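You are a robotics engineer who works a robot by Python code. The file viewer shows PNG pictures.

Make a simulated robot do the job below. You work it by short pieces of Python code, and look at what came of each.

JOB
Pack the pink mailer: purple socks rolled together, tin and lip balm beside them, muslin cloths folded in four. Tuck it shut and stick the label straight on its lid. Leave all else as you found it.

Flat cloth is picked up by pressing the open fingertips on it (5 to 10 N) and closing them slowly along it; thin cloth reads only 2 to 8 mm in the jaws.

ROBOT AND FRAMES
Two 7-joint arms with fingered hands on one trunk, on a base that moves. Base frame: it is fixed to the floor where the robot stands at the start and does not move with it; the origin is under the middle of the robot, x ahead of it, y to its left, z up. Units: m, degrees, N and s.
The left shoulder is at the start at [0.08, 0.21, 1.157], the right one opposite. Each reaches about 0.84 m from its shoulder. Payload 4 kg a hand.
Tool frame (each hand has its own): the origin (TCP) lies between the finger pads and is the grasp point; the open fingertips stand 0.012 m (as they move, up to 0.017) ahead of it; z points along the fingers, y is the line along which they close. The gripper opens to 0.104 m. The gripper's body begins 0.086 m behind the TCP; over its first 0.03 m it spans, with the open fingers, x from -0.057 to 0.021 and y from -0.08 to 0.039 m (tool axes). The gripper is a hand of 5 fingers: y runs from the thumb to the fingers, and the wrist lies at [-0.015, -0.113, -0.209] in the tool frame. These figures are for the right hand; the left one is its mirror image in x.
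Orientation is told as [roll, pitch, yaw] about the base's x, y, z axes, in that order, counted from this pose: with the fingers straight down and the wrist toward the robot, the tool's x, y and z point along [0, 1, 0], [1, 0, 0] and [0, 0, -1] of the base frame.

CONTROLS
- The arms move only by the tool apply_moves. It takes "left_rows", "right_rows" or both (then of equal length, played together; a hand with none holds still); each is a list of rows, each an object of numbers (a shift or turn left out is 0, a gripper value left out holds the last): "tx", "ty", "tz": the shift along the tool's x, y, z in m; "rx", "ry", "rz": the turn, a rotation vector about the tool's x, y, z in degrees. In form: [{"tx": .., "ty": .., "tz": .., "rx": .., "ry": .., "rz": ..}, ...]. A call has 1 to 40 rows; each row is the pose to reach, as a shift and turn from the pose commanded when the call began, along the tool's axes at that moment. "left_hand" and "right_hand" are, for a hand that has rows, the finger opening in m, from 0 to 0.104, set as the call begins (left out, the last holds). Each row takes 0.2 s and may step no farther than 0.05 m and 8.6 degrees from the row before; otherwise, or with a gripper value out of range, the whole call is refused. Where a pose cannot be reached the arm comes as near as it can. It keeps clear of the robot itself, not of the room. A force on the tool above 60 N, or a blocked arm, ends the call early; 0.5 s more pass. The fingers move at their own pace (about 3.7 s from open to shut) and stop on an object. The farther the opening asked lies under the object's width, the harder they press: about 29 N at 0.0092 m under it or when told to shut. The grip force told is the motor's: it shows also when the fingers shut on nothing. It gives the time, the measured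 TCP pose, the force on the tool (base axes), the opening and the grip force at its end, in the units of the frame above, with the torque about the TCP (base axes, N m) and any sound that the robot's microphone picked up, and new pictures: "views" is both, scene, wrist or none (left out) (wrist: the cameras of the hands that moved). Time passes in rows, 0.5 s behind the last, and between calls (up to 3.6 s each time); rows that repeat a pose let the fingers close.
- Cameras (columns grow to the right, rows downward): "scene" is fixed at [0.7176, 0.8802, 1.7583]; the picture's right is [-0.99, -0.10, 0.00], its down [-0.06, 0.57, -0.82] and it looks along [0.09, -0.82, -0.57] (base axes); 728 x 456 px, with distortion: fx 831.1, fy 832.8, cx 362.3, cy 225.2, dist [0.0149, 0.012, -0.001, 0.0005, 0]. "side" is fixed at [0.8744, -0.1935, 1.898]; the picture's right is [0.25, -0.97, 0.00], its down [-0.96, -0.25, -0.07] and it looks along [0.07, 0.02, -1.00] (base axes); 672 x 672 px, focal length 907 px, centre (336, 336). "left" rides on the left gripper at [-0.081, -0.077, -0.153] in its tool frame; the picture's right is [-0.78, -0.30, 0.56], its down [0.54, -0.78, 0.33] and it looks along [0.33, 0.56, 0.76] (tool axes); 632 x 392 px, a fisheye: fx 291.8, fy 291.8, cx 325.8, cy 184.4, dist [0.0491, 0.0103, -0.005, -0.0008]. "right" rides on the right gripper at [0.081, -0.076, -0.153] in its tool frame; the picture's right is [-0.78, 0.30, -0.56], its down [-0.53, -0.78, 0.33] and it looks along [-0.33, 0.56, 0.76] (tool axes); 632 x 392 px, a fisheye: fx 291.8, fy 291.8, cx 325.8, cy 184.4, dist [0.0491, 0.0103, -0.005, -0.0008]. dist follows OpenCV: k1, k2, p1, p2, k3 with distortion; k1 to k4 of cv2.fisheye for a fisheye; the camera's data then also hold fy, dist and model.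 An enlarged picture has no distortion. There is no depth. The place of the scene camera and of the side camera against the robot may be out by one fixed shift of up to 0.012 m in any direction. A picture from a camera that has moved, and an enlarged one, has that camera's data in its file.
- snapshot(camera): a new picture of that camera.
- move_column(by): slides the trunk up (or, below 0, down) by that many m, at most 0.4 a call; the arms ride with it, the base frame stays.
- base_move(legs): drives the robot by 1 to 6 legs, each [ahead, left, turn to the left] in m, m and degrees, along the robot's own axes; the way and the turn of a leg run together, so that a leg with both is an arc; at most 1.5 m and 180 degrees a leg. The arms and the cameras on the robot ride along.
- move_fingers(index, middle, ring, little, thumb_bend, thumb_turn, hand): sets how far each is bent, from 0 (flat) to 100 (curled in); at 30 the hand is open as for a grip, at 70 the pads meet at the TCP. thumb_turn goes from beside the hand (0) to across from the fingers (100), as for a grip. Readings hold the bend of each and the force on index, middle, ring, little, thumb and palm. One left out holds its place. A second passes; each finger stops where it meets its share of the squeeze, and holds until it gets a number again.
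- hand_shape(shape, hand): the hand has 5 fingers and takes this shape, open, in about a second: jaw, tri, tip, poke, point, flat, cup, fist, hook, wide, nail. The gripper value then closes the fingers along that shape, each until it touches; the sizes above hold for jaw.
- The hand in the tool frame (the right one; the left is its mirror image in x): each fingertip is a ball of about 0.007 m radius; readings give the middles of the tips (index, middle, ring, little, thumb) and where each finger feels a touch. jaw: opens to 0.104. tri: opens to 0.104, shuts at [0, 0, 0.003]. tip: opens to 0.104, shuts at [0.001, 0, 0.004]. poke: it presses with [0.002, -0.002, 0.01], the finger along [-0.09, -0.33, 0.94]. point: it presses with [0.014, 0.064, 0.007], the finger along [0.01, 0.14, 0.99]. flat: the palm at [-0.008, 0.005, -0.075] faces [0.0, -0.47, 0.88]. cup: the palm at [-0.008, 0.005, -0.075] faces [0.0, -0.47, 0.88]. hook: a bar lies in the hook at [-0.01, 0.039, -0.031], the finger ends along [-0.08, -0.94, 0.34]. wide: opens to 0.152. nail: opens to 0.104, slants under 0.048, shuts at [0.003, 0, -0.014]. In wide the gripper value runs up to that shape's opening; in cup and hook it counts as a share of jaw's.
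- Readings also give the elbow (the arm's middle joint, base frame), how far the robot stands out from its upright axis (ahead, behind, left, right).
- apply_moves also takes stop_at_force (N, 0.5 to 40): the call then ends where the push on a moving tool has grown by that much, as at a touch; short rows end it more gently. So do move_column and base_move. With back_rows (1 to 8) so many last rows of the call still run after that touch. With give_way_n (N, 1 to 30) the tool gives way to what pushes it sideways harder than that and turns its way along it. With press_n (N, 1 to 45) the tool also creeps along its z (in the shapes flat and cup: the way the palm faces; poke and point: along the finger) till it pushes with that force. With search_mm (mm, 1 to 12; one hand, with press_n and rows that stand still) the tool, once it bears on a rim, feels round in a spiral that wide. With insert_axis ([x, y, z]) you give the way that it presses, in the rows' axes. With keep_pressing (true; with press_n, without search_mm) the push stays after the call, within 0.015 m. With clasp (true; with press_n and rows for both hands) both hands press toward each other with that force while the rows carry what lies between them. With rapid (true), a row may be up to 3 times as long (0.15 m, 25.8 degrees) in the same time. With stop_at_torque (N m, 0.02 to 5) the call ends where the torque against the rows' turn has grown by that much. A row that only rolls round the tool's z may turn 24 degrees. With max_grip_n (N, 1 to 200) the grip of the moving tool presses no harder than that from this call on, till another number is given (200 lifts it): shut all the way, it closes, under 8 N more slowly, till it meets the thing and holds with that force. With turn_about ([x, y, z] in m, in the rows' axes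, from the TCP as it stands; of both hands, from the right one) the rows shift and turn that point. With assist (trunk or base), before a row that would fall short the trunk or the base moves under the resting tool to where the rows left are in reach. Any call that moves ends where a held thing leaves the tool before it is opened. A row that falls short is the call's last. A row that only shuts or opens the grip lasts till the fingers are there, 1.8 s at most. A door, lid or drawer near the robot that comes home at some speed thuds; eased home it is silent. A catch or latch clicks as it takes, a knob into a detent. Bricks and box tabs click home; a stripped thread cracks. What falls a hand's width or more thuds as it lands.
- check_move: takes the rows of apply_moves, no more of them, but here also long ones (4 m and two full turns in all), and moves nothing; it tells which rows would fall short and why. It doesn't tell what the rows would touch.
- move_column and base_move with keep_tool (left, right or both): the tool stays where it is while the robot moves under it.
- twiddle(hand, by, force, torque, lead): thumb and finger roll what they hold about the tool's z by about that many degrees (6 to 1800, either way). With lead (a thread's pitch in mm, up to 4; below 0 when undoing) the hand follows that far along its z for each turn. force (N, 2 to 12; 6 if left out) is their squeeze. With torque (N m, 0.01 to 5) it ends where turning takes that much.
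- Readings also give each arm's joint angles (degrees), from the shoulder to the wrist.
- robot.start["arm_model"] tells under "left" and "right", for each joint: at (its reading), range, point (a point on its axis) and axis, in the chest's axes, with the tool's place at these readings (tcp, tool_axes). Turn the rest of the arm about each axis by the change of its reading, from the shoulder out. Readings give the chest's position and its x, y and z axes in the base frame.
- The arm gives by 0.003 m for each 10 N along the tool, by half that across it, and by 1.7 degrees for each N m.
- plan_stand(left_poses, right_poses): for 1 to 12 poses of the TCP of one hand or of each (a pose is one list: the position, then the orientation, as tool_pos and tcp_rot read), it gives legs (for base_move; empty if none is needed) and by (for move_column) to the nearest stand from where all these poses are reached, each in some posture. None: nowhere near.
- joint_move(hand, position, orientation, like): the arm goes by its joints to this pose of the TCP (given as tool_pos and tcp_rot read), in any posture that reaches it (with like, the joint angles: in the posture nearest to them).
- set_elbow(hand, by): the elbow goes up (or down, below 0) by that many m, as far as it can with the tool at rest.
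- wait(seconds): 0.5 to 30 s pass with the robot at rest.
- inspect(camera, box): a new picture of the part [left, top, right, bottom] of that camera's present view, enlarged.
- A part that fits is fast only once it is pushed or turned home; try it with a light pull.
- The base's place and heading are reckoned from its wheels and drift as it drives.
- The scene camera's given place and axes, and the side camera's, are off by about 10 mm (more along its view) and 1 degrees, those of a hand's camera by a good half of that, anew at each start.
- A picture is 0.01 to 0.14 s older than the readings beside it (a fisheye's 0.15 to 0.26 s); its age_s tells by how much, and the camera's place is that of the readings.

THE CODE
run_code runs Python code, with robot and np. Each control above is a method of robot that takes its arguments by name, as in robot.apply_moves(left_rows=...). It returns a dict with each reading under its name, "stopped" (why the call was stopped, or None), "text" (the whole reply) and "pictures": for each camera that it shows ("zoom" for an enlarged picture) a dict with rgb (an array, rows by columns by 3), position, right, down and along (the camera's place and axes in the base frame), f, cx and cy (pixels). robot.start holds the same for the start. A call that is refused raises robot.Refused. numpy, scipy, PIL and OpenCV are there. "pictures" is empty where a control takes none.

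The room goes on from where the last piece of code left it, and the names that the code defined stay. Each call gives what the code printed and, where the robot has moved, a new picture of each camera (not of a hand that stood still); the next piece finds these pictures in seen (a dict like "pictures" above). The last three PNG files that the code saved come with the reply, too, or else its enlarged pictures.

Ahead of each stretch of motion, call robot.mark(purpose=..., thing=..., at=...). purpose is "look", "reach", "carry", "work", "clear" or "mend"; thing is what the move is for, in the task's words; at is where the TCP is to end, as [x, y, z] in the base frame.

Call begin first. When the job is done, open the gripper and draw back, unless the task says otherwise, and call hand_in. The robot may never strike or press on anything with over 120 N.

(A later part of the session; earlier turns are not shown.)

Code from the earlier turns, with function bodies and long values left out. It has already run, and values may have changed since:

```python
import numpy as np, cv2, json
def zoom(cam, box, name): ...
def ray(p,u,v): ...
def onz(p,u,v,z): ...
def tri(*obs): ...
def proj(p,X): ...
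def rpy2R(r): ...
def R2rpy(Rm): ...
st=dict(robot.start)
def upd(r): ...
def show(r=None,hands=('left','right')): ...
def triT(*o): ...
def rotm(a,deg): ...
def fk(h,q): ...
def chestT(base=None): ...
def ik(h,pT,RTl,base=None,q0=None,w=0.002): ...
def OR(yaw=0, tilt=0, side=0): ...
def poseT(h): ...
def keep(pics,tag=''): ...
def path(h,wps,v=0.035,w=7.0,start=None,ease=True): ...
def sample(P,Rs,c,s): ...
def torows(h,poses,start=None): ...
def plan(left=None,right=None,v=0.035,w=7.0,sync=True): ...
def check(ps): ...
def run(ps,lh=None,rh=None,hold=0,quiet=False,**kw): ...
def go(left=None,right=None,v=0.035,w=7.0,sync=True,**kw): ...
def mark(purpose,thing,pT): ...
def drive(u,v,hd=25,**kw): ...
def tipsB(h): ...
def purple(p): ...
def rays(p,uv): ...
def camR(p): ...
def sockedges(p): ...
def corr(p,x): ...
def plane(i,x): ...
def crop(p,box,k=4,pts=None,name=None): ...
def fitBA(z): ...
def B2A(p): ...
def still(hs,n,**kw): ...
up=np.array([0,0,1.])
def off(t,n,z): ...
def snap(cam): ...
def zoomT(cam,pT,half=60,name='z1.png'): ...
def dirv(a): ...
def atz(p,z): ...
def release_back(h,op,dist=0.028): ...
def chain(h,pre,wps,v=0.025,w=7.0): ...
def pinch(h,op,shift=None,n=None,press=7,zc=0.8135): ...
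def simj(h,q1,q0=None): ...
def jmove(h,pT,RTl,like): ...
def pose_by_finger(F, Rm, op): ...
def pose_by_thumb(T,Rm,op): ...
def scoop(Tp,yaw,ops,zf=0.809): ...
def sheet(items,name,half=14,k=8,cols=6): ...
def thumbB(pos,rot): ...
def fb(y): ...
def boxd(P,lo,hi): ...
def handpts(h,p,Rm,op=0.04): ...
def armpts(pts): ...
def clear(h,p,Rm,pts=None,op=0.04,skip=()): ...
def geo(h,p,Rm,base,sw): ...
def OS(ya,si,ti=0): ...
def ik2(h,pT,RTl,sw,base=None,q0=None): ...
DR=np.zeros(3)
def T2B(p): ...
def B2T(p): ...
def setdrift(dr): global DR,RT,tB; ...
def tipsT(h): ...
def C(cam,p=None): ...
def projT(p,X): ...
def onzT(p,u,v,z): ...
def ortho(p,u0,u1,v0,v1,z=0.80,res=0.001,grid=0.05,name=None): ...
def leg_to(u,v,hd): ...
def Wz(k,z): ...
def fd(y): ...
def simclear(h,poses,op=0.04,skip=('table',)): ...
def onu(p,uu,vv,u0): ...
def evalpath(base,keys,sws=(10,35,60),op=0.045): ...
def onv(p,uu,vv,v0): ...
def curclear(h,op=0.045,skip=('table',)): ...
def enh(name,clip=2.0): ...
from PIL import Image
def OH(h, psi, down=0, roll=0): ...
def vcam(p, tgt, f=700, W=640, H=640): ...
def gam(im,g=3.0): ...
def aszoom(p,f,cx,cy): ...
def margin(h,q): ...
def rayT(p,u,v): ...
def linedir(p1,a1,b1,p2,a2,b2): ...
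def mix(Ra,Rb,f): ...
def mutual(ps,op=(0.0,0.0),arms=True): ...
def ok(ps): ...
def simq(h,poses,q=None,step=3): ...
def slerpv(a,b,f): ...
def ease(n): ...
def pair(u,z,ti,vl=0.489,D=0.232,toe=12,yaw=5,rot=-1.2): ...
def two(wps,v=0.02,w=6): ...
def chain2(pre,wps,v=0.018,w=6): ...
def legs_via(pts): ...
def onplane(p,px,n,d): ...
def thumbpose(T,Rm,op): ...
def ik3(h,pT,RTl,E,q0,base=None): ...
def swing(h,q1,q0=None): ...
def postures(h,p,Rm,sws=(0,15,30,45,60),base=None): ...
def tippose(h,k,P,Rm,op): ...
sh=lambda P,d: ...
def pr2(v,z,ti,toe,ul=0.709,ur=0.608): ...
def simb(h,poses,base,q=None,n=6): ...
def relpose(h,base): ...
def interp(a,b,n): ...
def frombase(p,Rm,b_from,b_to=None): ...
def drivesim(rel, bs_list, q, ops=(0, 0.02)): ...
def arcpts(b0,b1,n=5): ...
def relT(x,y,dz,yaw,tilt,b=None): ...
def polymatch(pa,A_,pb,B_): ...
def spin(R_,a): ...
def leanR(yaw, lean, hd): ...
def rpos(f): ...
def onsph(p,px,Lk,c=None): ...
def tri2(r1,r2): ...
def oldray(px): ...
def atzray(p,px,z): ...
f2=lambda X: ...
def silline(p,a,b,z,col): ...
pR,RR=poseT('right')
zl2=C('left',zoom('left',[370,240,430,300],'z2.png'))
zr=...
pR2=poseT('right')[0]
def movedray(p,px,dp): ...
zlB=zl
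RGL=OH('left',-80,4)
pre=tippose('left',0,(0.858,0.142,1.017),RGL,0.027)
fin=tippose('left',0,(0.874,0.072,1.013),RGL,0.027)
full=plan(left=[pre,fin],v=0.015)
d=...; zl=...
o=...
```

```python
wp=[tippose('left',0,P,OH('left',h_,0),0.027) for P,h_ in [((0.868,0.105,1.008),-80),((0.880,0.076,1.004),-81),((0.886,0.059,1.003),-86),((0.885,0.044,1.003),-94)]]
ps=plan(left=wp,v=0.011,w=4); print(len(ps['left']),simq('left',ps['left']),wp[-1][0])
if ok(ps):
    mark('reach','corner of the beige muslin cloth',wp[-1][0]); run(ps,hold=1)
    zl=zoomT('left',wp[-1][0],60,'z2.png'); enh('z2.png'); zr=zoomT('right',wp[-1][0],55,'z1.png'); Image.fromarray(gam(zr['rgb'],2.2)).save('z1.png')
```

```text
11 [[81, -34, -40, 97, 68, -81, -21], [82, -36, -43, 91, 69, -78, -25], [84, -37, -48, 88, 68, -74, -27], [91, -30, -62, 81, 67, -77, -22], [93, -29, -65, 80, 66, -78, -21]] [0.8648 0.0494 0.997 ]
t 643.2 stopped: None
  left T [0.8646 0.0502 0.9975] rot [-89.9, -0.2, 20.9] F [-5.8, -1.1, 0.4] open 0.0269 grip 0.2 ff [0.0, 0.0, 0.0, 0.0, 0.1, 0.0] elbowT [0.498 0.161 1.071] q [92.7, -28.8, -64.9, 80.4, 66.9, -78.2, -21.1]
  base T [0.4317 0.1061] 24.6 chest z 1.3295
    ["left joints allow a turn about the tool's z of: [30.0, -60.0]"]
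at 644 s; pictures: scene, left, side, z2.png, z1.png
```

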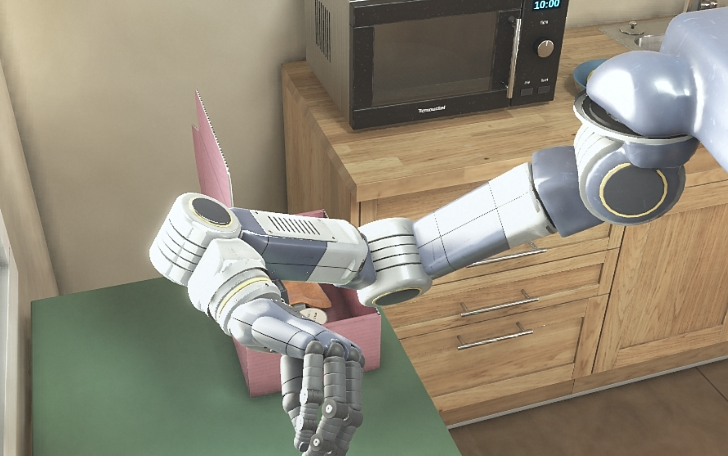

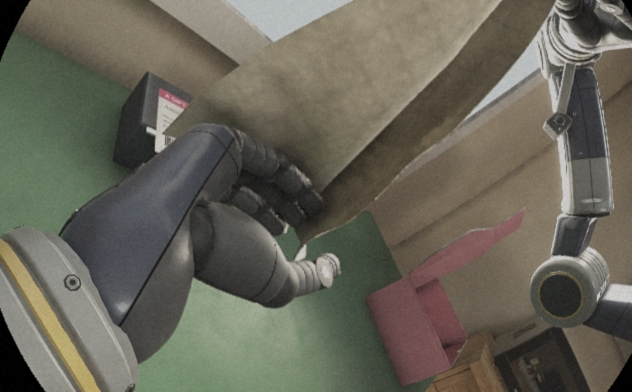

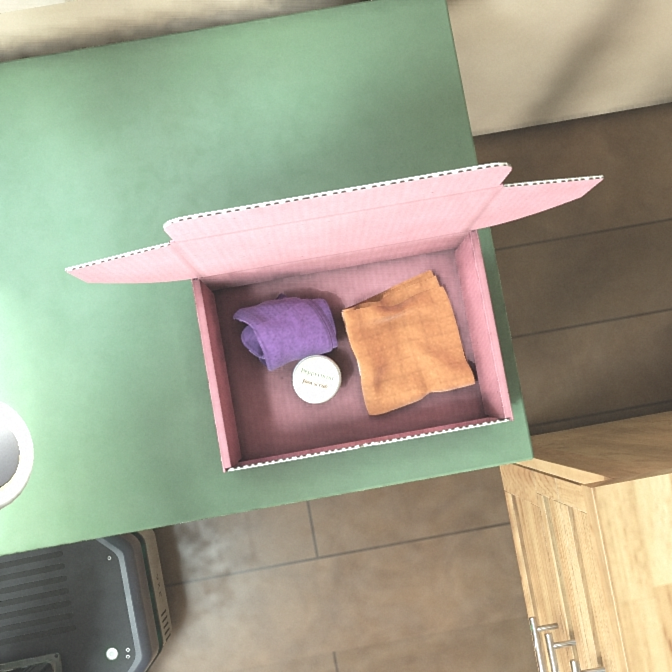

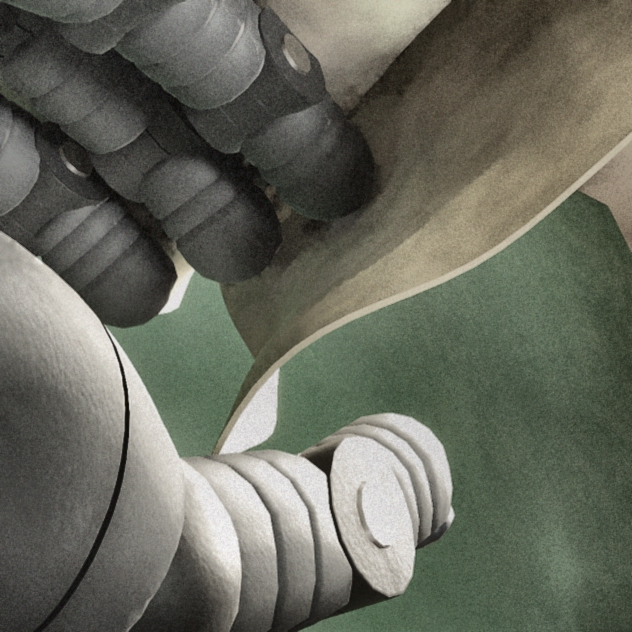

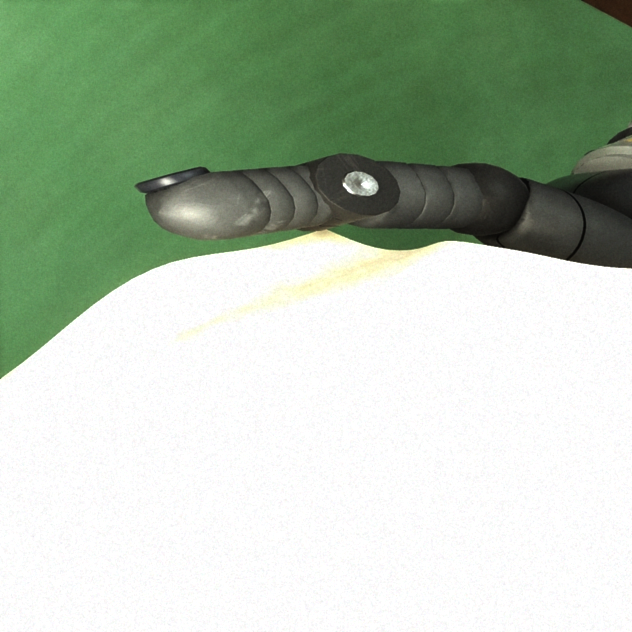

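```python
pL,RL=poseT('left')
for a,b in [((208,470),(325,230)),((215,455),(325,230)),((275,435),(150,270))]:
    X,e=triT((zl,*a),(zr,*b)); print(X.round(4),e,((X-pL)@RL).round(4),np.linalg.norm(X-pR2).round(3))
for px in [(215,455),(260,378),(330,328),(450,272)]:
    o,d=rayT(zl,*px); ot,dt=(o-pL)@RL,d@RL; print(px,[(ot+dt*(y-ot[1])/dt[1]).round(3).tolist() for y in(-0.012,-0.005,0.002)])
```

```text
[0.8436 0.0729 0.9893] [0.0015, 0.0015] [ 0.0082 -0.0227 -0.021 ] 0.243
[0.8443 0.0722 0.9904] [0.0021, 0.0021] [ 0.0071 -0.0219 -0.0205] 0.242
[0.8544 0.047  0.9825] [0.0001, 0.0001] [ 0.015 -0.01   0.004] 0.249
(215, 455) [[0.019, -0.012, -0.004], [0.03, -0.005, 0.011], [0.04, 0.002, 0.025]]
(260, 378) [[0.002, -0.012, -0.016], [0.011, -0.005, -0.002], [0.02, 0.002, 0.012]]
(330, 328) [[-0.01, -0.012, -0.017], [-0.002, -0.005, -0.003], [0.006, 0.002, 0.01]]
(450, 272) [[-0.024, -0.012, -0.013], [-0.018, -0.005, 0.001], [-0.012, 0.002, 0.015]]
at 644 s; pictures: none, as the robot has not moved
```

```python
G3=pL+0.003*up-0.003*RL[:,1]+0.002*RL[:,2]
run({'left':[((pL+G3)/2,RL),(G3,RL)]},lh=0.0,hold=5)
zl=zoomT('left',G3,55,'z2.png'); enh('z2.png')
pL,RL=poseT('left'); pR,RR=poseT('right'); print(np.linalg.norm(pL-pR))
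FL_,FR_=pair(0.87,1.15,20,vl=0.215,D=0.214,yaw=8,rot=0)
wL=[((0.855,0.115,1.04),mix(RL,FL_[1],0.3)),((0.86,0.185,1.10),mix(RL,FL_[1],0.68)),FL_]
wR=[((0.895,0.045,1.21),mix(RR,FR_[1],0.3)),((0.88,0.015,1.18),mix(RR,FR_[1],0.68)),FR_]
ps=plan(left=wL,right=wR,v=0.02,w=6); print(len(ps['left']))
print([round(float(np.linalg.norm(a[0]-b[0])),3) for a,b in zip(ps['left'],ps['right'])][::2]); print(mutual(ps)[::3])
print([(int(np.degrees(np.arctan2(a[1][1,1],a[1][0,1]))),int(np.degrees(np.arctan2(b[1][1,1],b[1][0,1])))) for a,b in zip(ps['left'],ps['right'])][::3])
print(simq('left',ps['left'],step=4)); print(simq('right',ps['right'],step=4)); print(simclear('left',ps['left'],0.0,()),simclear('right',ps['right'],0.0,())); print(ok(ps))
```

```text
t 645.9 stopped: None
  left T [0.8619 0.0476 1.0005] rot [-89.9, -0.2, 20.9] F [-5.8, -0.6, 0.6] open 0.0 grip 12.0 ff [0.0, 0.0, 0.1, 0.0, 0.0, 0.0] elbowT [0.4945 0.1582 1.073 ] q [91.4, -29.4, -63.8, 81.5, 66.6, -78.1, -20.9]
  base T [0.4317 0.1061] 24.6 chest z 1.3295
    ["left joints allow a turn about the tool's z of: [30.0, -60.0]"]
0.229667172229729
22
[0.225, 0.207, 0.195, 0.187, 0.178, 0.176, 0.18, 0.189, 0.193, 0.2, 0.211]
[(0.176, 14, 0), (0.163, 5, 4), (0.152, 5, 0), (0.144, 5, 0), (0.148, 0, 0), (0.157, 0, 0), (0.138, 14, 14), (0.101, 14, 14)]
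[(-4, 145), (-2, 128), (-2, 107), (-2, 85), (-3, 62), (-4, 40), (-6, 21), (-8, 7)]
[[91, -29, -64, 83, 65, -78, -20], [86, -27, -61, 99, 57, -79, -16], [85, -23, -64, 112, 47, -80, -11], [90, -15, -76, 122, 39, -80, -4], [73, 15, -76, 130, 33, -73, 21], [57, 31, -69, 134, 24, -81, 32], [56, 33, -69, 134, 23, -83, 33]]
[[29, 58, -42, 76, 118, -95, -108], [39, 47, -44, 92, 110, -82, -88], [49, 36, -47, 106, 95, -72, -65], [54, 26, -49, 120, 73, -69, -39], [52, 20, -51, 129, 45, -72, -11], [41, 22, -52, 133, 20, -84, 20], [39, 23, -52, 133, 17, -87, 23]]
(0.136, 'table', 44) (0.11, 'wingL', 27)
True
at 646 s; pictures: scene, left, side, z2.png
```

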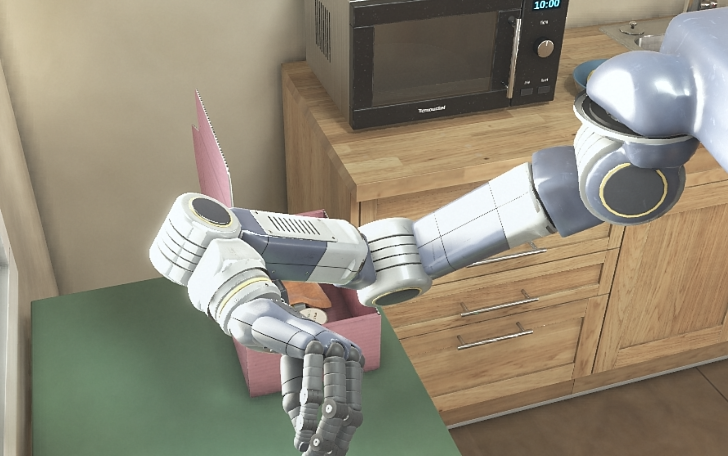

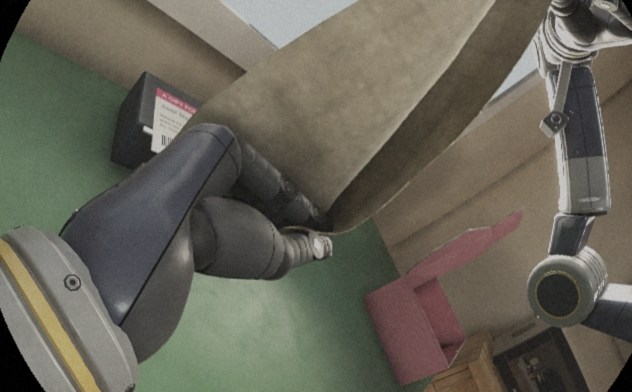

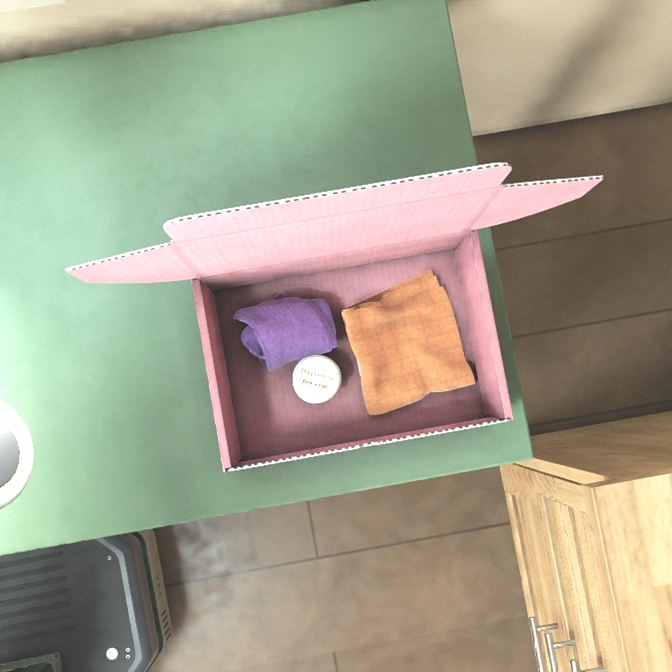

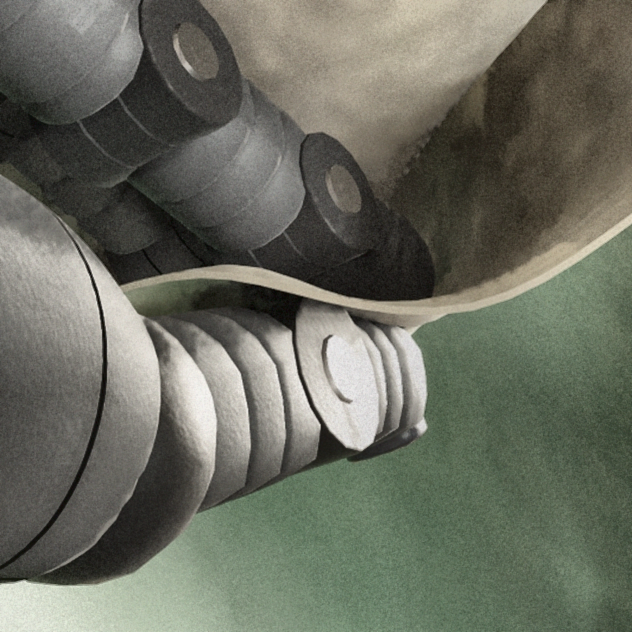

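```python
mark('work','beige muslin cloth',FL_[0])
run(ps,hold=2)
T0=np.array([0.87,0.11,1.03])
v1=vcam(snap('left'),T0,f=420); v2=vcam(snap('right'),T0,f=420); Image.fromarray(np.hstack([v1['rgb'],gam(v2['rgb'],2)])).save('a.png')
```

```text
t 652.0 stopped: None
  left T [0.8693 0.2157 1.1489] rot [-12.4, -20.0, 17.6] F [-2.1, -1.6, 0.4] open 0.0 grip 12.0 ff [0.1, 0.0, 0.1, 0.1, 0.1, 0.1] elbowT [0.5807 0.4592 1.077 ] q [58.1, 33.7, -71.4, 134.8, 22.9, -81.8, 34.5]
  right T [0.8697 0.0017 1.1506] rot [11.8, -19.5, 33.6] F [-0.2, 1.9, 0.5] open 0.0 grip 11.4 ff [0.1, 0.0, 0.0, 0.0, 0.0, 0.0] elbowT [ 0.5828 -0.197   1.054 ] q [41.5, 25.3, -55.1, 133.4, 18.3, -87.2, 25.3]
  base T [0.4317 0.1061] 24.6 chest z 1.3299
    ["left joints allow a turn about the tool's z of: [240.0, -40.0]", "right joints allow a turn about the tool's z of: [40.0, -240.0]"]
at 652 s; pictures: scene, right, left, side, a.png
```

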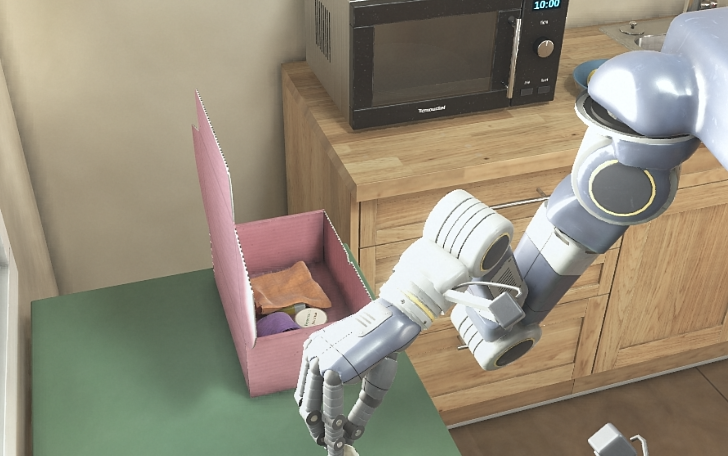

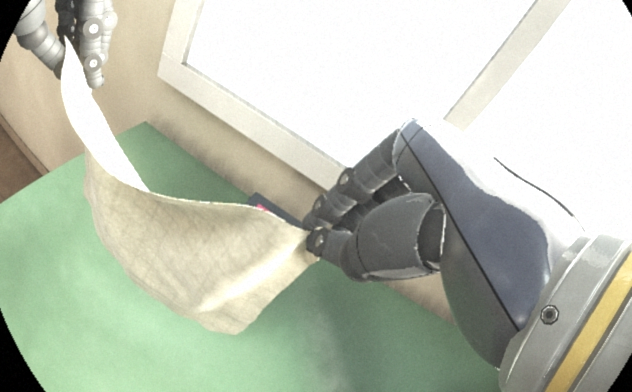

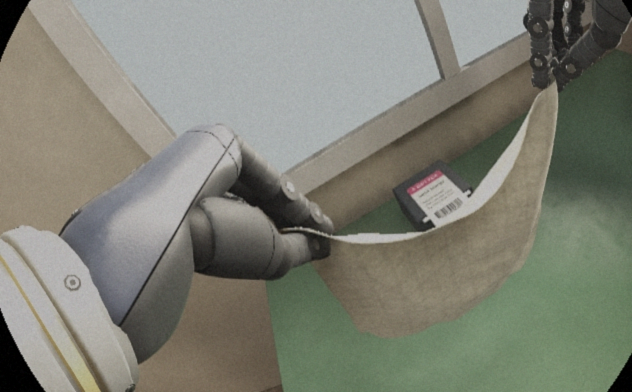

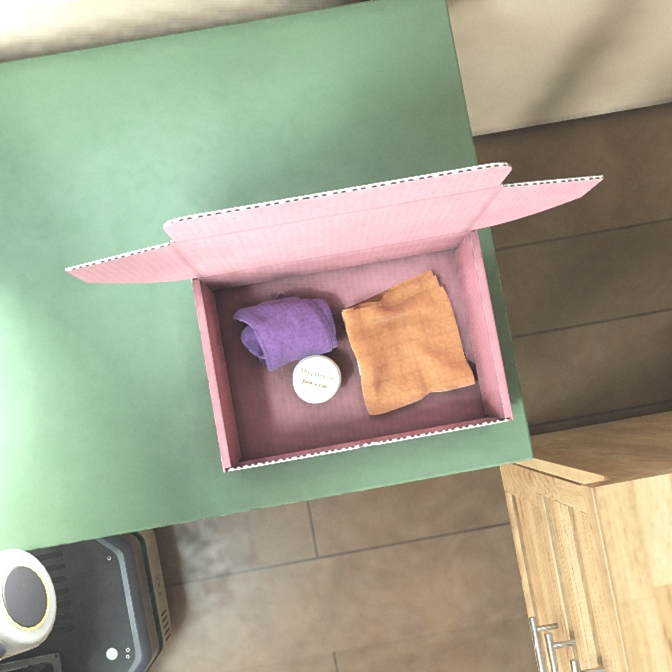

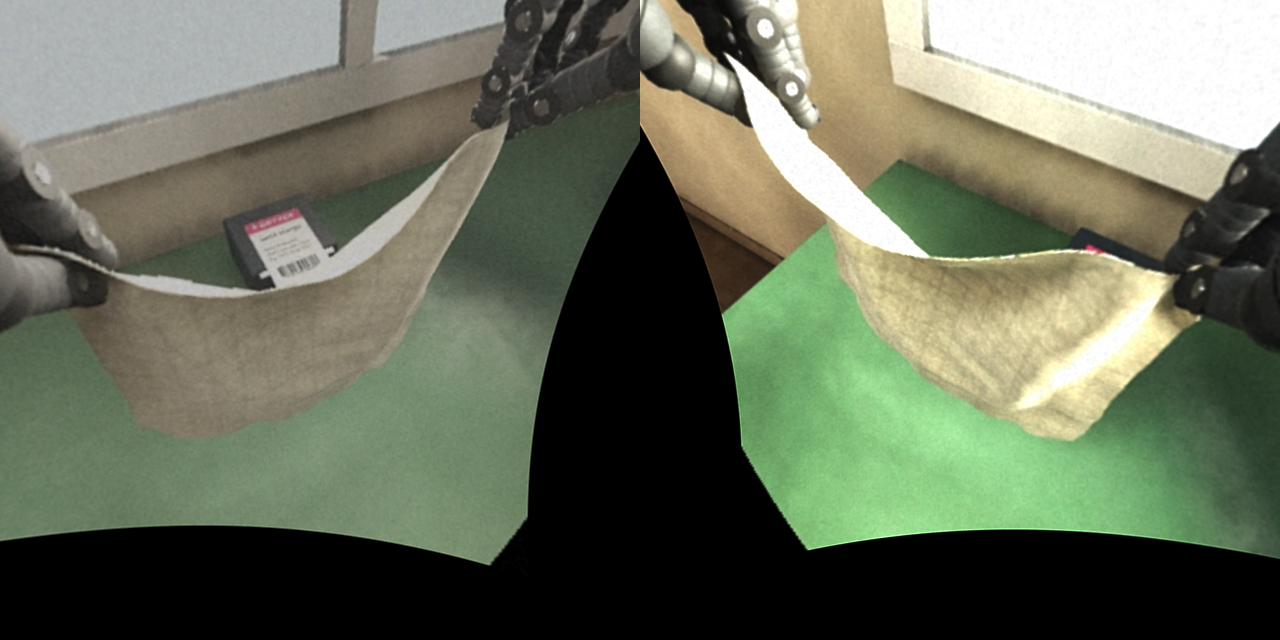

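```python
E=polymatch(v1,[(120,275),(180,291),(250,293),(320,283),(380,252),(420,210),(455,160),(490,130)],v2,[(150,165),(185,215),(230,245),(290,258),(370,258),(450,250),(530,272)]) if False else None
mark('carry','beige muslin cloth',(0.56,0.505,0.93))
r=upd(robot.base_move(legs=legs_via([(0.035,0.385,25)]))); show(r)
r=upd(robot.move_column(by=round(1.158-st['chest position'][2],3))); show(r)
pl=snap('left'); pr=snap('right')
T0=np.array([0.55,0.39,0.83])
v1=vcam(pl,T0,f=420); v2=vcam(pr,T0,f=420); Image.fromarray(np.hstack([v1['rgb'],gam(v2['rgb'],2)])).save('a.png')
```

```text
t 655.6 stopped: None
  left T [0.4783 0.4932 1.1488] rot [-12.4, -20.0, 18.1] F [-2.5, 0.3, -0.6] open 0.0 grip 11.6 ff [0.0, 0.0, 0.0, 0.0, 0.0, 0.0] elbowT [0.1875 0.7345 1.077 ] q [58.1, 33.7, -71.4, 134.8, 22.9, -81.7, 34.5]
  right T [0.4803 0.2793 1.1506] rot [11.8, -19.5, 34.0] F [-2.5, -0.3, 0.0] open 0.0 grip 12.0 ff [0.0, 0.0, 0.0, 0.0, 0.0, 0.1] elbowT [0.195 0.078 1.054] q [41.5, 25.3, -55.1, 133.4, 18.3, -87.2, 25.3]
  base T [0.0374 0.3827] 25.2 chest z 1.3299
t 658.9 stopped: None
  left T [0.478  0.4929 0.9772] rot [-12.4, -20.0, 18.1] F [-3.1, -0.3, -0.9] open 0.0 grip 12.4 ff [0.0, 0.1, 0.1, 0.0, 0.0, 0.1] elbowT [0.1879 0.7354 0.905 ] q [58.1, 33.7, -71.4, 134.8, 22.9, -81.8, 34.5]
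  right T [0.4797 0.2791 0.9798] rot [11.8, -19.6, 34.0] F [-0.4, -0.9, -0.4] open 0.0 grip 12.1 ff [0.1, 0.0, 0.0, 0.0, 0.0, 0.1] elbowT [0.1959 0.0776 0.882 ] q [41.3, 25.5, -54.9, 133.5, 18.5, -87.4, 25.5]
  base T [0.0374 0.3827] 25.2 chest z 1.158
at 659 s; pictures: scene, right, left, side, a.png
```

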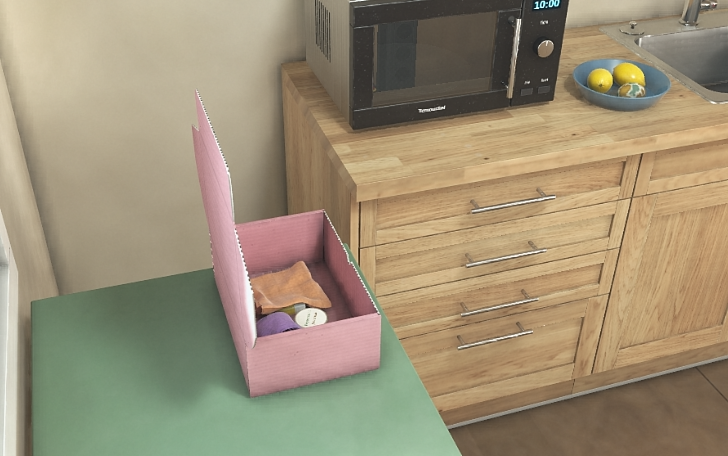

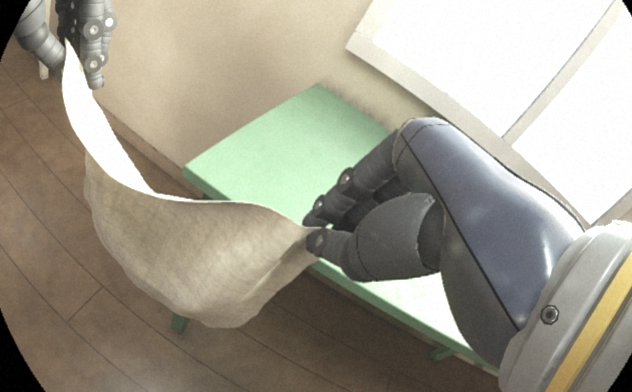

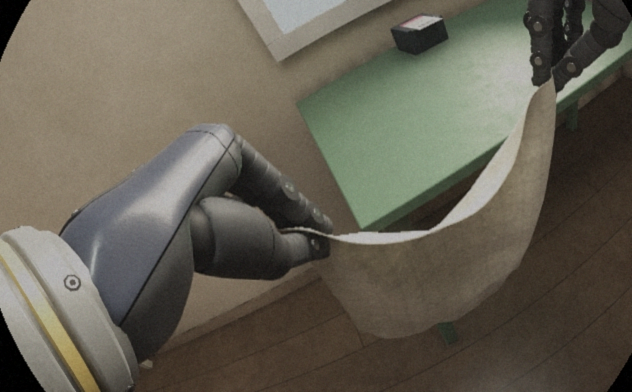

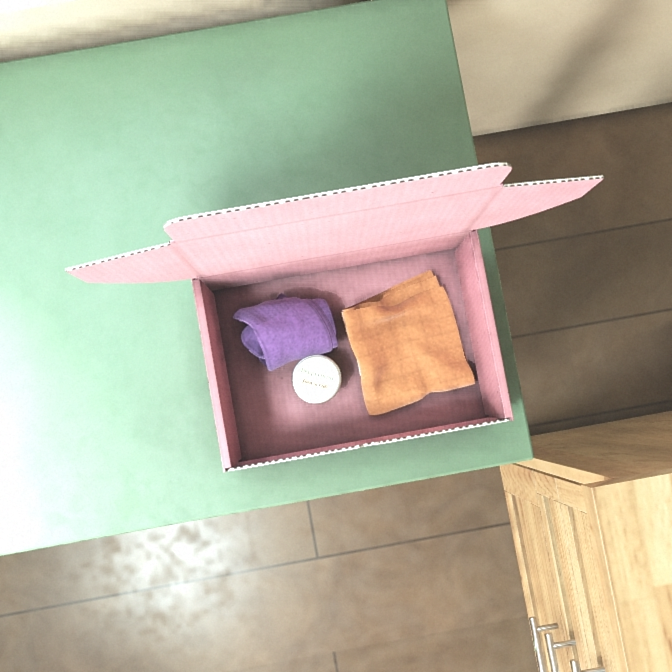

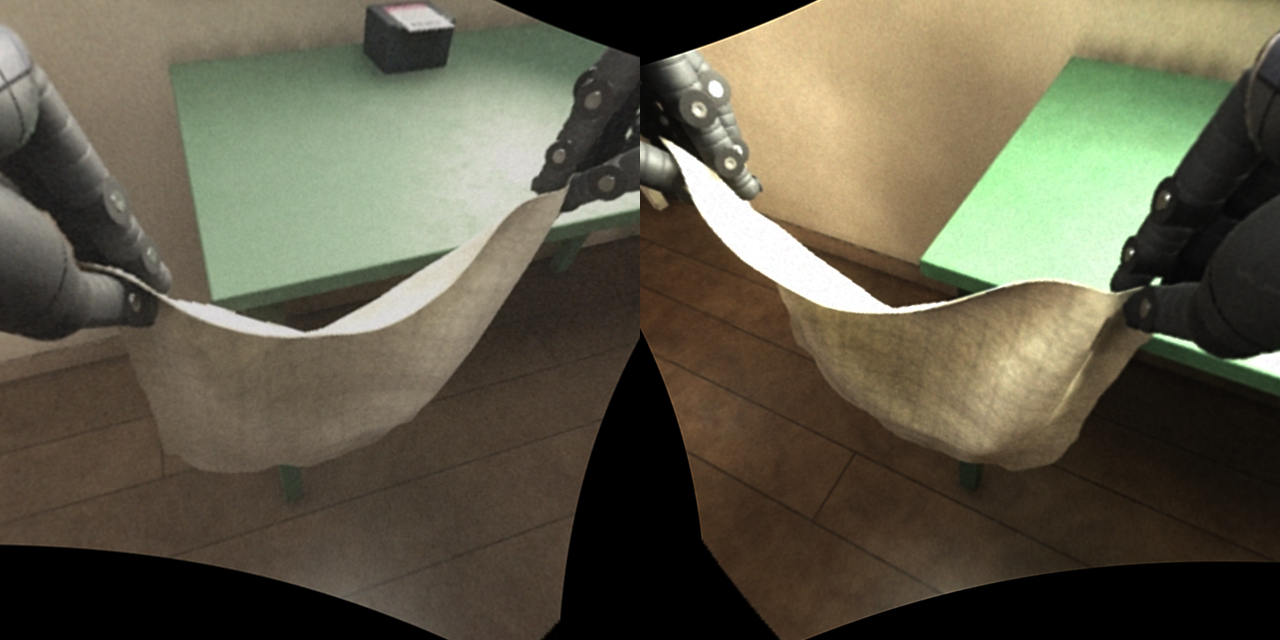

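```python
a=zoomT('left',(0.62,0.48,0.8),25,'z1.png'); b=zoomT('right',(0.62,0.48,0.8),25,'z2.png')
Image.fromarray(np.hstack([cv2.resize(gam(a['rgb'],0.7),(500,500)),cv2.resize(b['rgb'],(500,500))])).save('a.png'); print(a['rgb'].shape,projT(a,(0.62,0.48,0.8))*500/632,projT(b,(0.62,0.48,0.8))*500/632)
def curve2(pa,A_,pb,B_):
    B_=np.array(B_,float); Bd=np.vstack([np.linspace(B_[i],B_[i+1],20) for i in range(len(B_)-1)]); res=[]
    rb=[rayT(pb,*b) for b in Bd]
    for a in A_:
        o,d=rayT(pa,*a); es=[]
        for o2,d2 in rb:
            n=np.cross(d,d2); es.append(((o2-o)@n)/np.linalg.norm(n))
        es=np.array(es); ks=[k for k in range(len(es)-1) if es[k]*es[k+1]<=0] or [np.abs(es).argmin()]
        print(a,[triT((pa,*a),(pb,*Bd[k]))[0].round(3).tolist() for k in ks])
curve2(v1,[(170,300),(200,318),(250,333),(300,338),(360,334),(410,315),(450,280),(480,240),(520,205),(555,190)],v2,[(30,145),(55,205),(90,250),(140,287),(190,308),(250,314),(310,303),(370,285),(420,282),(470,293)])
Image.open('a.png').save('a.png')
```

```text
(632, 632, 3) [[248.4655 250.6094]] [[268.8585 255.1811]]
(170, 300) [[0.447, 0.478, 0.998], [-2.094, 0.022, 3.578]]
(200, 318) [[0.443, 0.47, 0.99], [1.062, 0.538, 0.285]]
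(250, 333) [[0.436, 0.454, 0.983], [0.61, 0.446, 0.759]]
(300, 338) [[0.433, 0.436, 0.976], [0.501, 0.42, 0.88]]
(360, 334) [[0.435, 0.41, 0.966], [0.441, 0.407, 0.956]]
(410, 315) [[0.418, 0.401, 0.994], [0.432, 0.39, 0.973]]
(450, 280) [[0.406, 0.401, 1.023], [0.446, 0.363, 0.971]]
(480, 240) [[0.402, 0.399, 1.039], [0.46, 0.342, 0.976]]
(520, 205) [[0.399, 0.395, 1.05], [0.47, 0.317, 0.984]]
(555, 190) [[0.397, 0.39, 1.054]]
at 659 s; pictures: z1.png, z2.png, a.png
```

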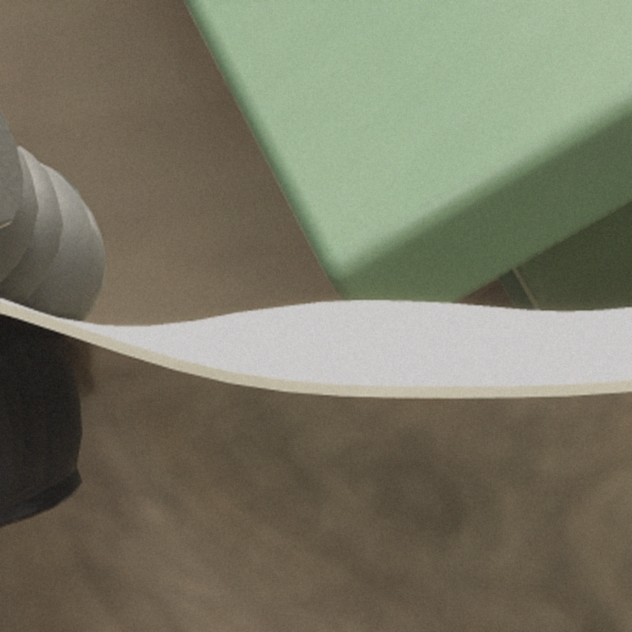

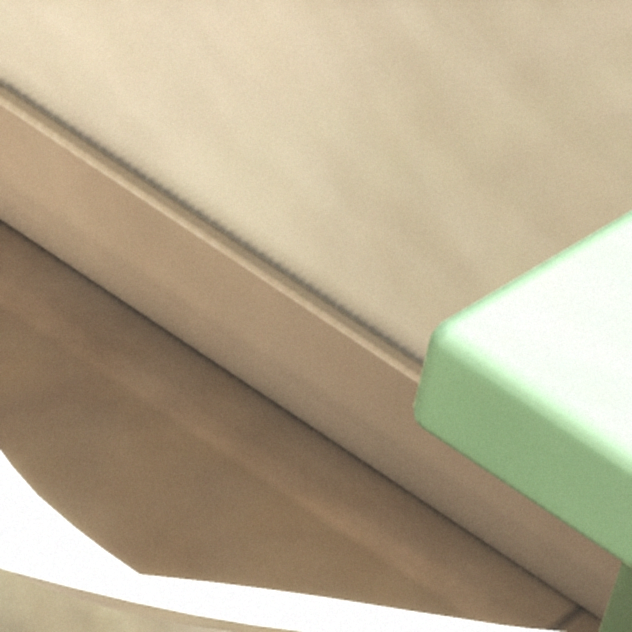

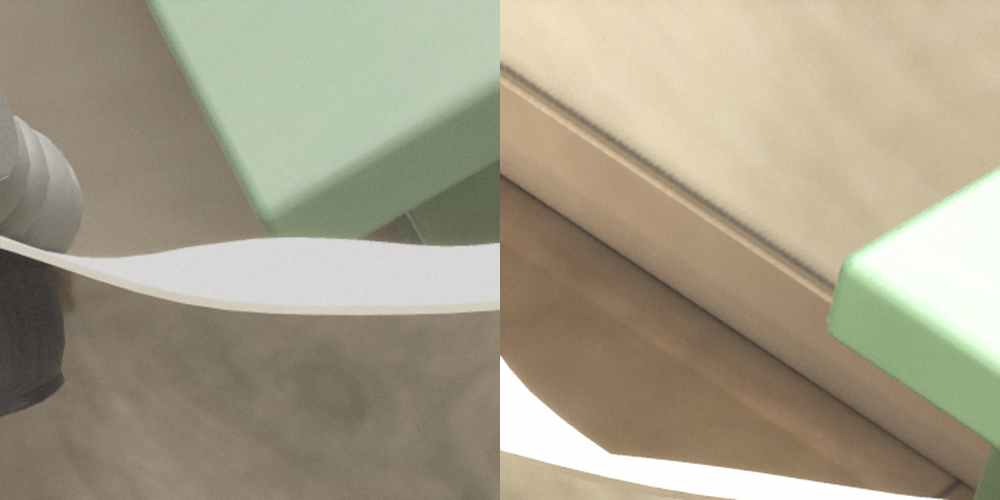

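```python
print(triT((a,338,286),(b,432,331)),onzT(a,338,286,0.8),onzT(b,432,331,0.8))
print('left end',onzT(a,187,0,0.8),onzT(b,632,212,0.8),onzT(pl,296,103,0.8),onzT(pr,317,84,0.8))
print('front',onzT(a,632,105,0.8),onzT(b,632,462,0.8),onzT(pl,500,144,0.8),onzT(pl,632,32,0.8),onzT(pr,450,338,0.8))
pts=np.array([[0.46,0.503,1.0],[0.447,0.478,0.998],[0.436,0.454,0.983],[0.433,0.436,0.976],[0.432,0.39,0.973],[0.446,0.363,0.971],[0.46,0.342,0.976],[0.47,0.317,0.984],[0.476,0.279,0.992]]); print(np.linalg.norm(np.diff(pts,axis=0),axis=1).sum())
```

```text
(array([0.6353, 0.4744, 0.7902]), [0.0022, 0.0022]) [0.6232 0.4738 0.8   ] [0.6293 0.4699 0.8   ]
left end [0.7106 0.4719 0.8   ] [0.6809 0.4686 0.8   ] [1.221  0.4569 0.8   ] [1.2244 0.4517 0.8   ]
front [0.6239 0.4146 0.8   ] [0.6287 0.4301 0.8   ] [0.6185 0.2296 0.8   ] [ 0.6457 -0.266   0.8   ] [ 0.6165 -0.0266  0.8   ]
0.24785850569226192
at 659 s; pictures: none, as the robot has not moved
```

```python
setdrift(DR+np.array([0.005,-0.007,0])); VL=0.499; DD=0.234
def pp(u,z,ti,**k): return pair(u,z,ti,vl=k.pop('vl',VL),D=k.pop('D',DD),**k)
A1=two([pp(0.55,0.925,19),pp(0.61,0.878,18),pp(0.68,0.857,15),pp(0.76,0.855,16)],v=0.018)
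allp=two([pp(0.55,0.925,19),pp(0.61,0.878,18),pp(0.68,0.857,15),pp(0.812,0.855,18),pp(0.775,0.885,22),pp(0.715,0.902,32),pp(0.65,0.885,42),pp(0.595,0.822,52)],v=0.025)
print(len(A1['left']),len(allp['left']))
for h in('left','right'): print(simq(h,allp[h],step=3))
print(ok(allp))
```

```text
20 27
[[57, 34, -72, 132, 22, -80, 34], [53, 35, -71, 117, 21, -69, 33], [47, 37, -69, 102, 22, -58, 32], [36, 46, -65, 82, 29, -50, 31], [25, 55, -61, 62, 37, -41, 26], [14, 64, -58, 37, 50, -30, 13], [27, 51, -58, 69, 27, -35, 27], [40, 30, -60, 89, 12, -28, 25], [70, 14, -85, 92, 10, -8, 12], [95, 12, -111, 89, 10, 5, 9]]
[[42, 25, -55, 131, 18, -85, 24], [43, 23, -55, 119, 15, -73, 22], [39, 27, -54, 103, 17, -62, 22], [31, 38, -51, 84, 23, -55, 24], [22, 49, -48, 64, 29, -45, 21], [13, 59, -46, 41, 39, -34, 12], [24, 45, -46, 71, 23, -39, 21], [34, 24, -48, 90, 12, -30, 16], [59, 3, -65, 93, 42, -12, -32], [66, -10, -59, 90, 95, -20, -97]]
True
at 659 s; pictures: scene, side
```

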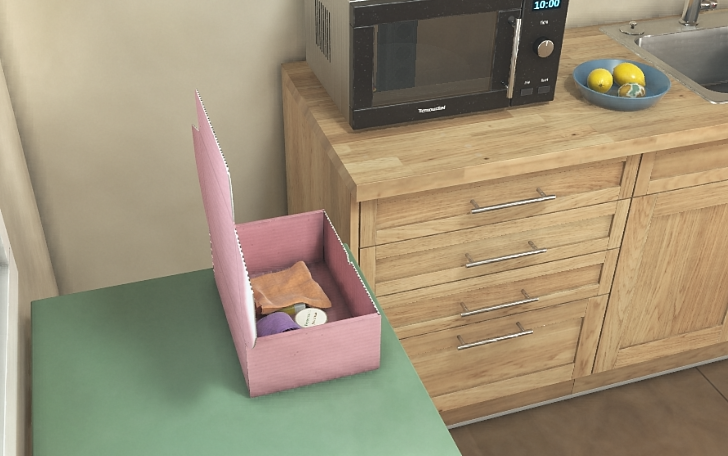

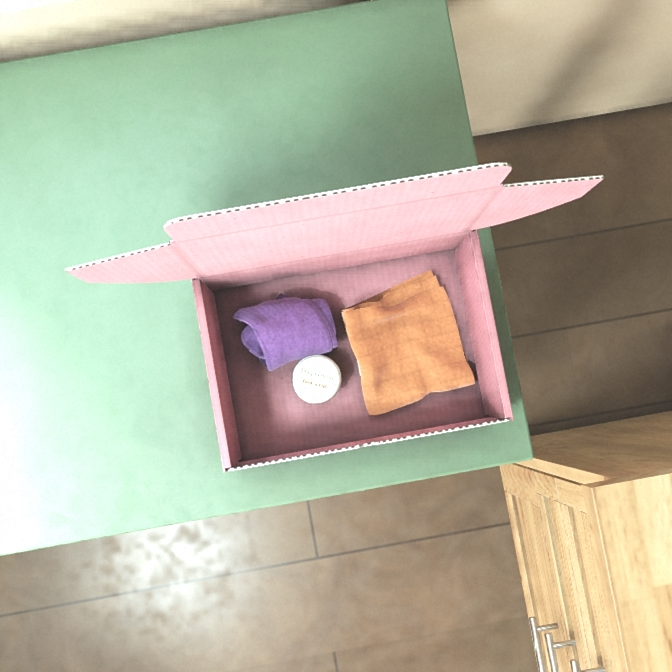

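```python
c,A=chestT()
def simlist(h,wps,base,q=None,n=4):
    seq=[]; a=relpose(h,base)
    for w in wps: seq+=interp(a,w,n); a=w
    o=simb(h,seq,base,q); return [x[0] for x in o[n-1::n]]
W=[pp(0.61,0.878,18),pp(0.68,0.857,15),pp(0.812,0.855,18),pp(0.715,0.902,32),pp(0.65,0.885,42),pp(0.595,0.822,52)]
for cz in(1.07,1.03):
    b=(c[0],c[1],0,cz)
    for i,h in enumerate(('left','right')):
        print(cz,h,simlist(h,[w[i] for w in W],b))
        qt=postures(h,*relpose(h,b),sws=(15,),base=b); qt=[q for q in qt if q[0][5]<0][0][0]
        print('   tucked',qt.round(0),simlist(h,[w[i] for w in W],b,qt))
```

```text
1.07 left [[40, 50, -60, 103, 30, -69, 35], [31, 56, -58, 84, 35, -61, 31], [14, 70, -52, 43, 47, -42, 15], [31, 52, -54, 85, 25, -47, 30], [42, 32, -59, 102, 12, -38, 26], [64, -2, -66, 103, 46, -19, -39]]
   tucked [ 41.  21. -50. 134.  18. -87.  21.] [[30, 40, -44, 103, 24, -74, 24], [23, 49, -42, 84, 28, -66, 22], [10, 66, -38, 43, 38, -46, 10], [23, 46, -39, 85, 22, -50, 19], [31, 26, -43, 102, 15, -40, 13], [43, -1, -46, 103, 45, -19, -37]]
1.07 right [[33, 41, -48, 105, 23, -74, 28], [27, 49, -45, 86, 28, -67, 26], [14, 65, -41, 47, 37, -46, 14], [26, 45, -43, 87, 21, -51, 23], [35, 25, -47, 104, 11, -41, 18], [44, -3, -46, 105, 42, -18, -36]]
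   tucked [ 35.  22. -47. 133.  17. -88.  21.] [[29, 38, -41, 105, 21, -76, 24], [23, 47, -39, 86, 25, -68, 22], [12, 64, -35, 47, 34, -47, 12], [23, 44, -37, 87, 20, -52, 19], [30, 23, -40, 104, 12, -41, 14], [37, -3, -39, 105, 41, -18, -35]]
1.03 left [[37, 55, -56, 104, 34, -74, 37], [30, 61, -55, 85, 38, -66, 32], [14, 73, -50, 44, 47, -47, 16], [30, 57, -52, 86, 28, -52, 30], [39, 38, -57, 104, 14, -45, 29], [72, 13, -84, 109, 12, -20, 9]]
   tucked [ 41.  21. -50. 134.  18. -87.  21.] [[27, 47, -41, 104, 27, -80, 26], [22, 54, -40, 85, 30, -72, 23], [10, 69, -36, 44, 37, -50, 11], [22, 51, -37, 86, 24, -56, 20], [29, 31, -41, 104, 16, -47, 17], [42, 3, -47, 109, 28, -24, -17]]
1.03 right [[31, 47, -44, 106, 27, -80, 30], [25, 54, -43, 87, 30, -72, 26], [13, 69, -39, 48, 37, -51, 15], [25, 51, -41, 88, 23, -56, 24], [32, 31, -45, 106, 12, -48, 21], [45, 1, -49, 110, 25, -23, -15]]
   tucked [ 35.  22. -47. 133.  17. -88.  21.] [[27, 45, -39, 106, 24, -82, 27], [22, 52, -37, 87, 27, -74, 23], [11, 67, -34, 48, 34, -52, 12], [22, 49, -35, 88, 21, -57, 21], [28, 29, -39, 106, 13, -48, 17], [38, 1, -42, 110, 25, -23, -15]]
at 659 s; pictures: none, as the robot has not moved
```

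```python
mark('work','beige muslin cloth',pp(0.812,0.855,18)[0][0])
r=upd(robot.move_column(by=-0.11))
ps=two([pp(0.55,0.876,19),pp(0.62,0.874,18),pp(0.68,0.857,15),pp(0.765,0.855,16)],v=0.018)
if ok(ps):
    run(ps,hold=1)
    pl=snap('left'); pr=snap('right')
    o1=ortho(pl,0.52,0.86,0.20,0.58,0.80,0.0006); o2=ortho(pr,0.52,0.86,0.20,0.58,0.80,0.0006); Image.fromarray(np.hstack([o1,gam(o2,2)])).save('a.png')
```

```text
t 665.6 stopped: None
  left T [0.7678 0.4955 0.8549] rot [-12.0, -16.1, 19.0] F [-2.8, -0.4, -0.5] open 0.0 grip 11.8 ff [0.0, 0.0, 0.0, 0.1, 0.0, 0.0] elbowT [0.3591 0.7083 0.916 ] q [21.4, 66.4, -52.5, 61.8, 41.6, -53.6, 23.6]
  right T [0.7629 0.2619 0.8544] rot [12.1, -15.9, 29.2] F [0.8, -0.9, 0.3] open 0.0 grip 12.2 ff [0.0, 0.0, 0.0, 0.1, 0.1, 0.1] elbowT [0.3516 0.0809 0.89  ] q [18.4, 61.4, -41.3, 63.9, 33.6, -58.3, 20.4]
  base T [0.0324 0.3897] 25.2 chest z 1.0474
    ["left joints allow a turn about the tool's z of: [70.0, -90.0]", "right joints allow a turn about the tool's z of: [90.0, -70.0]"]
at 667 s; pictures: scene, right, left, side, a.png
```

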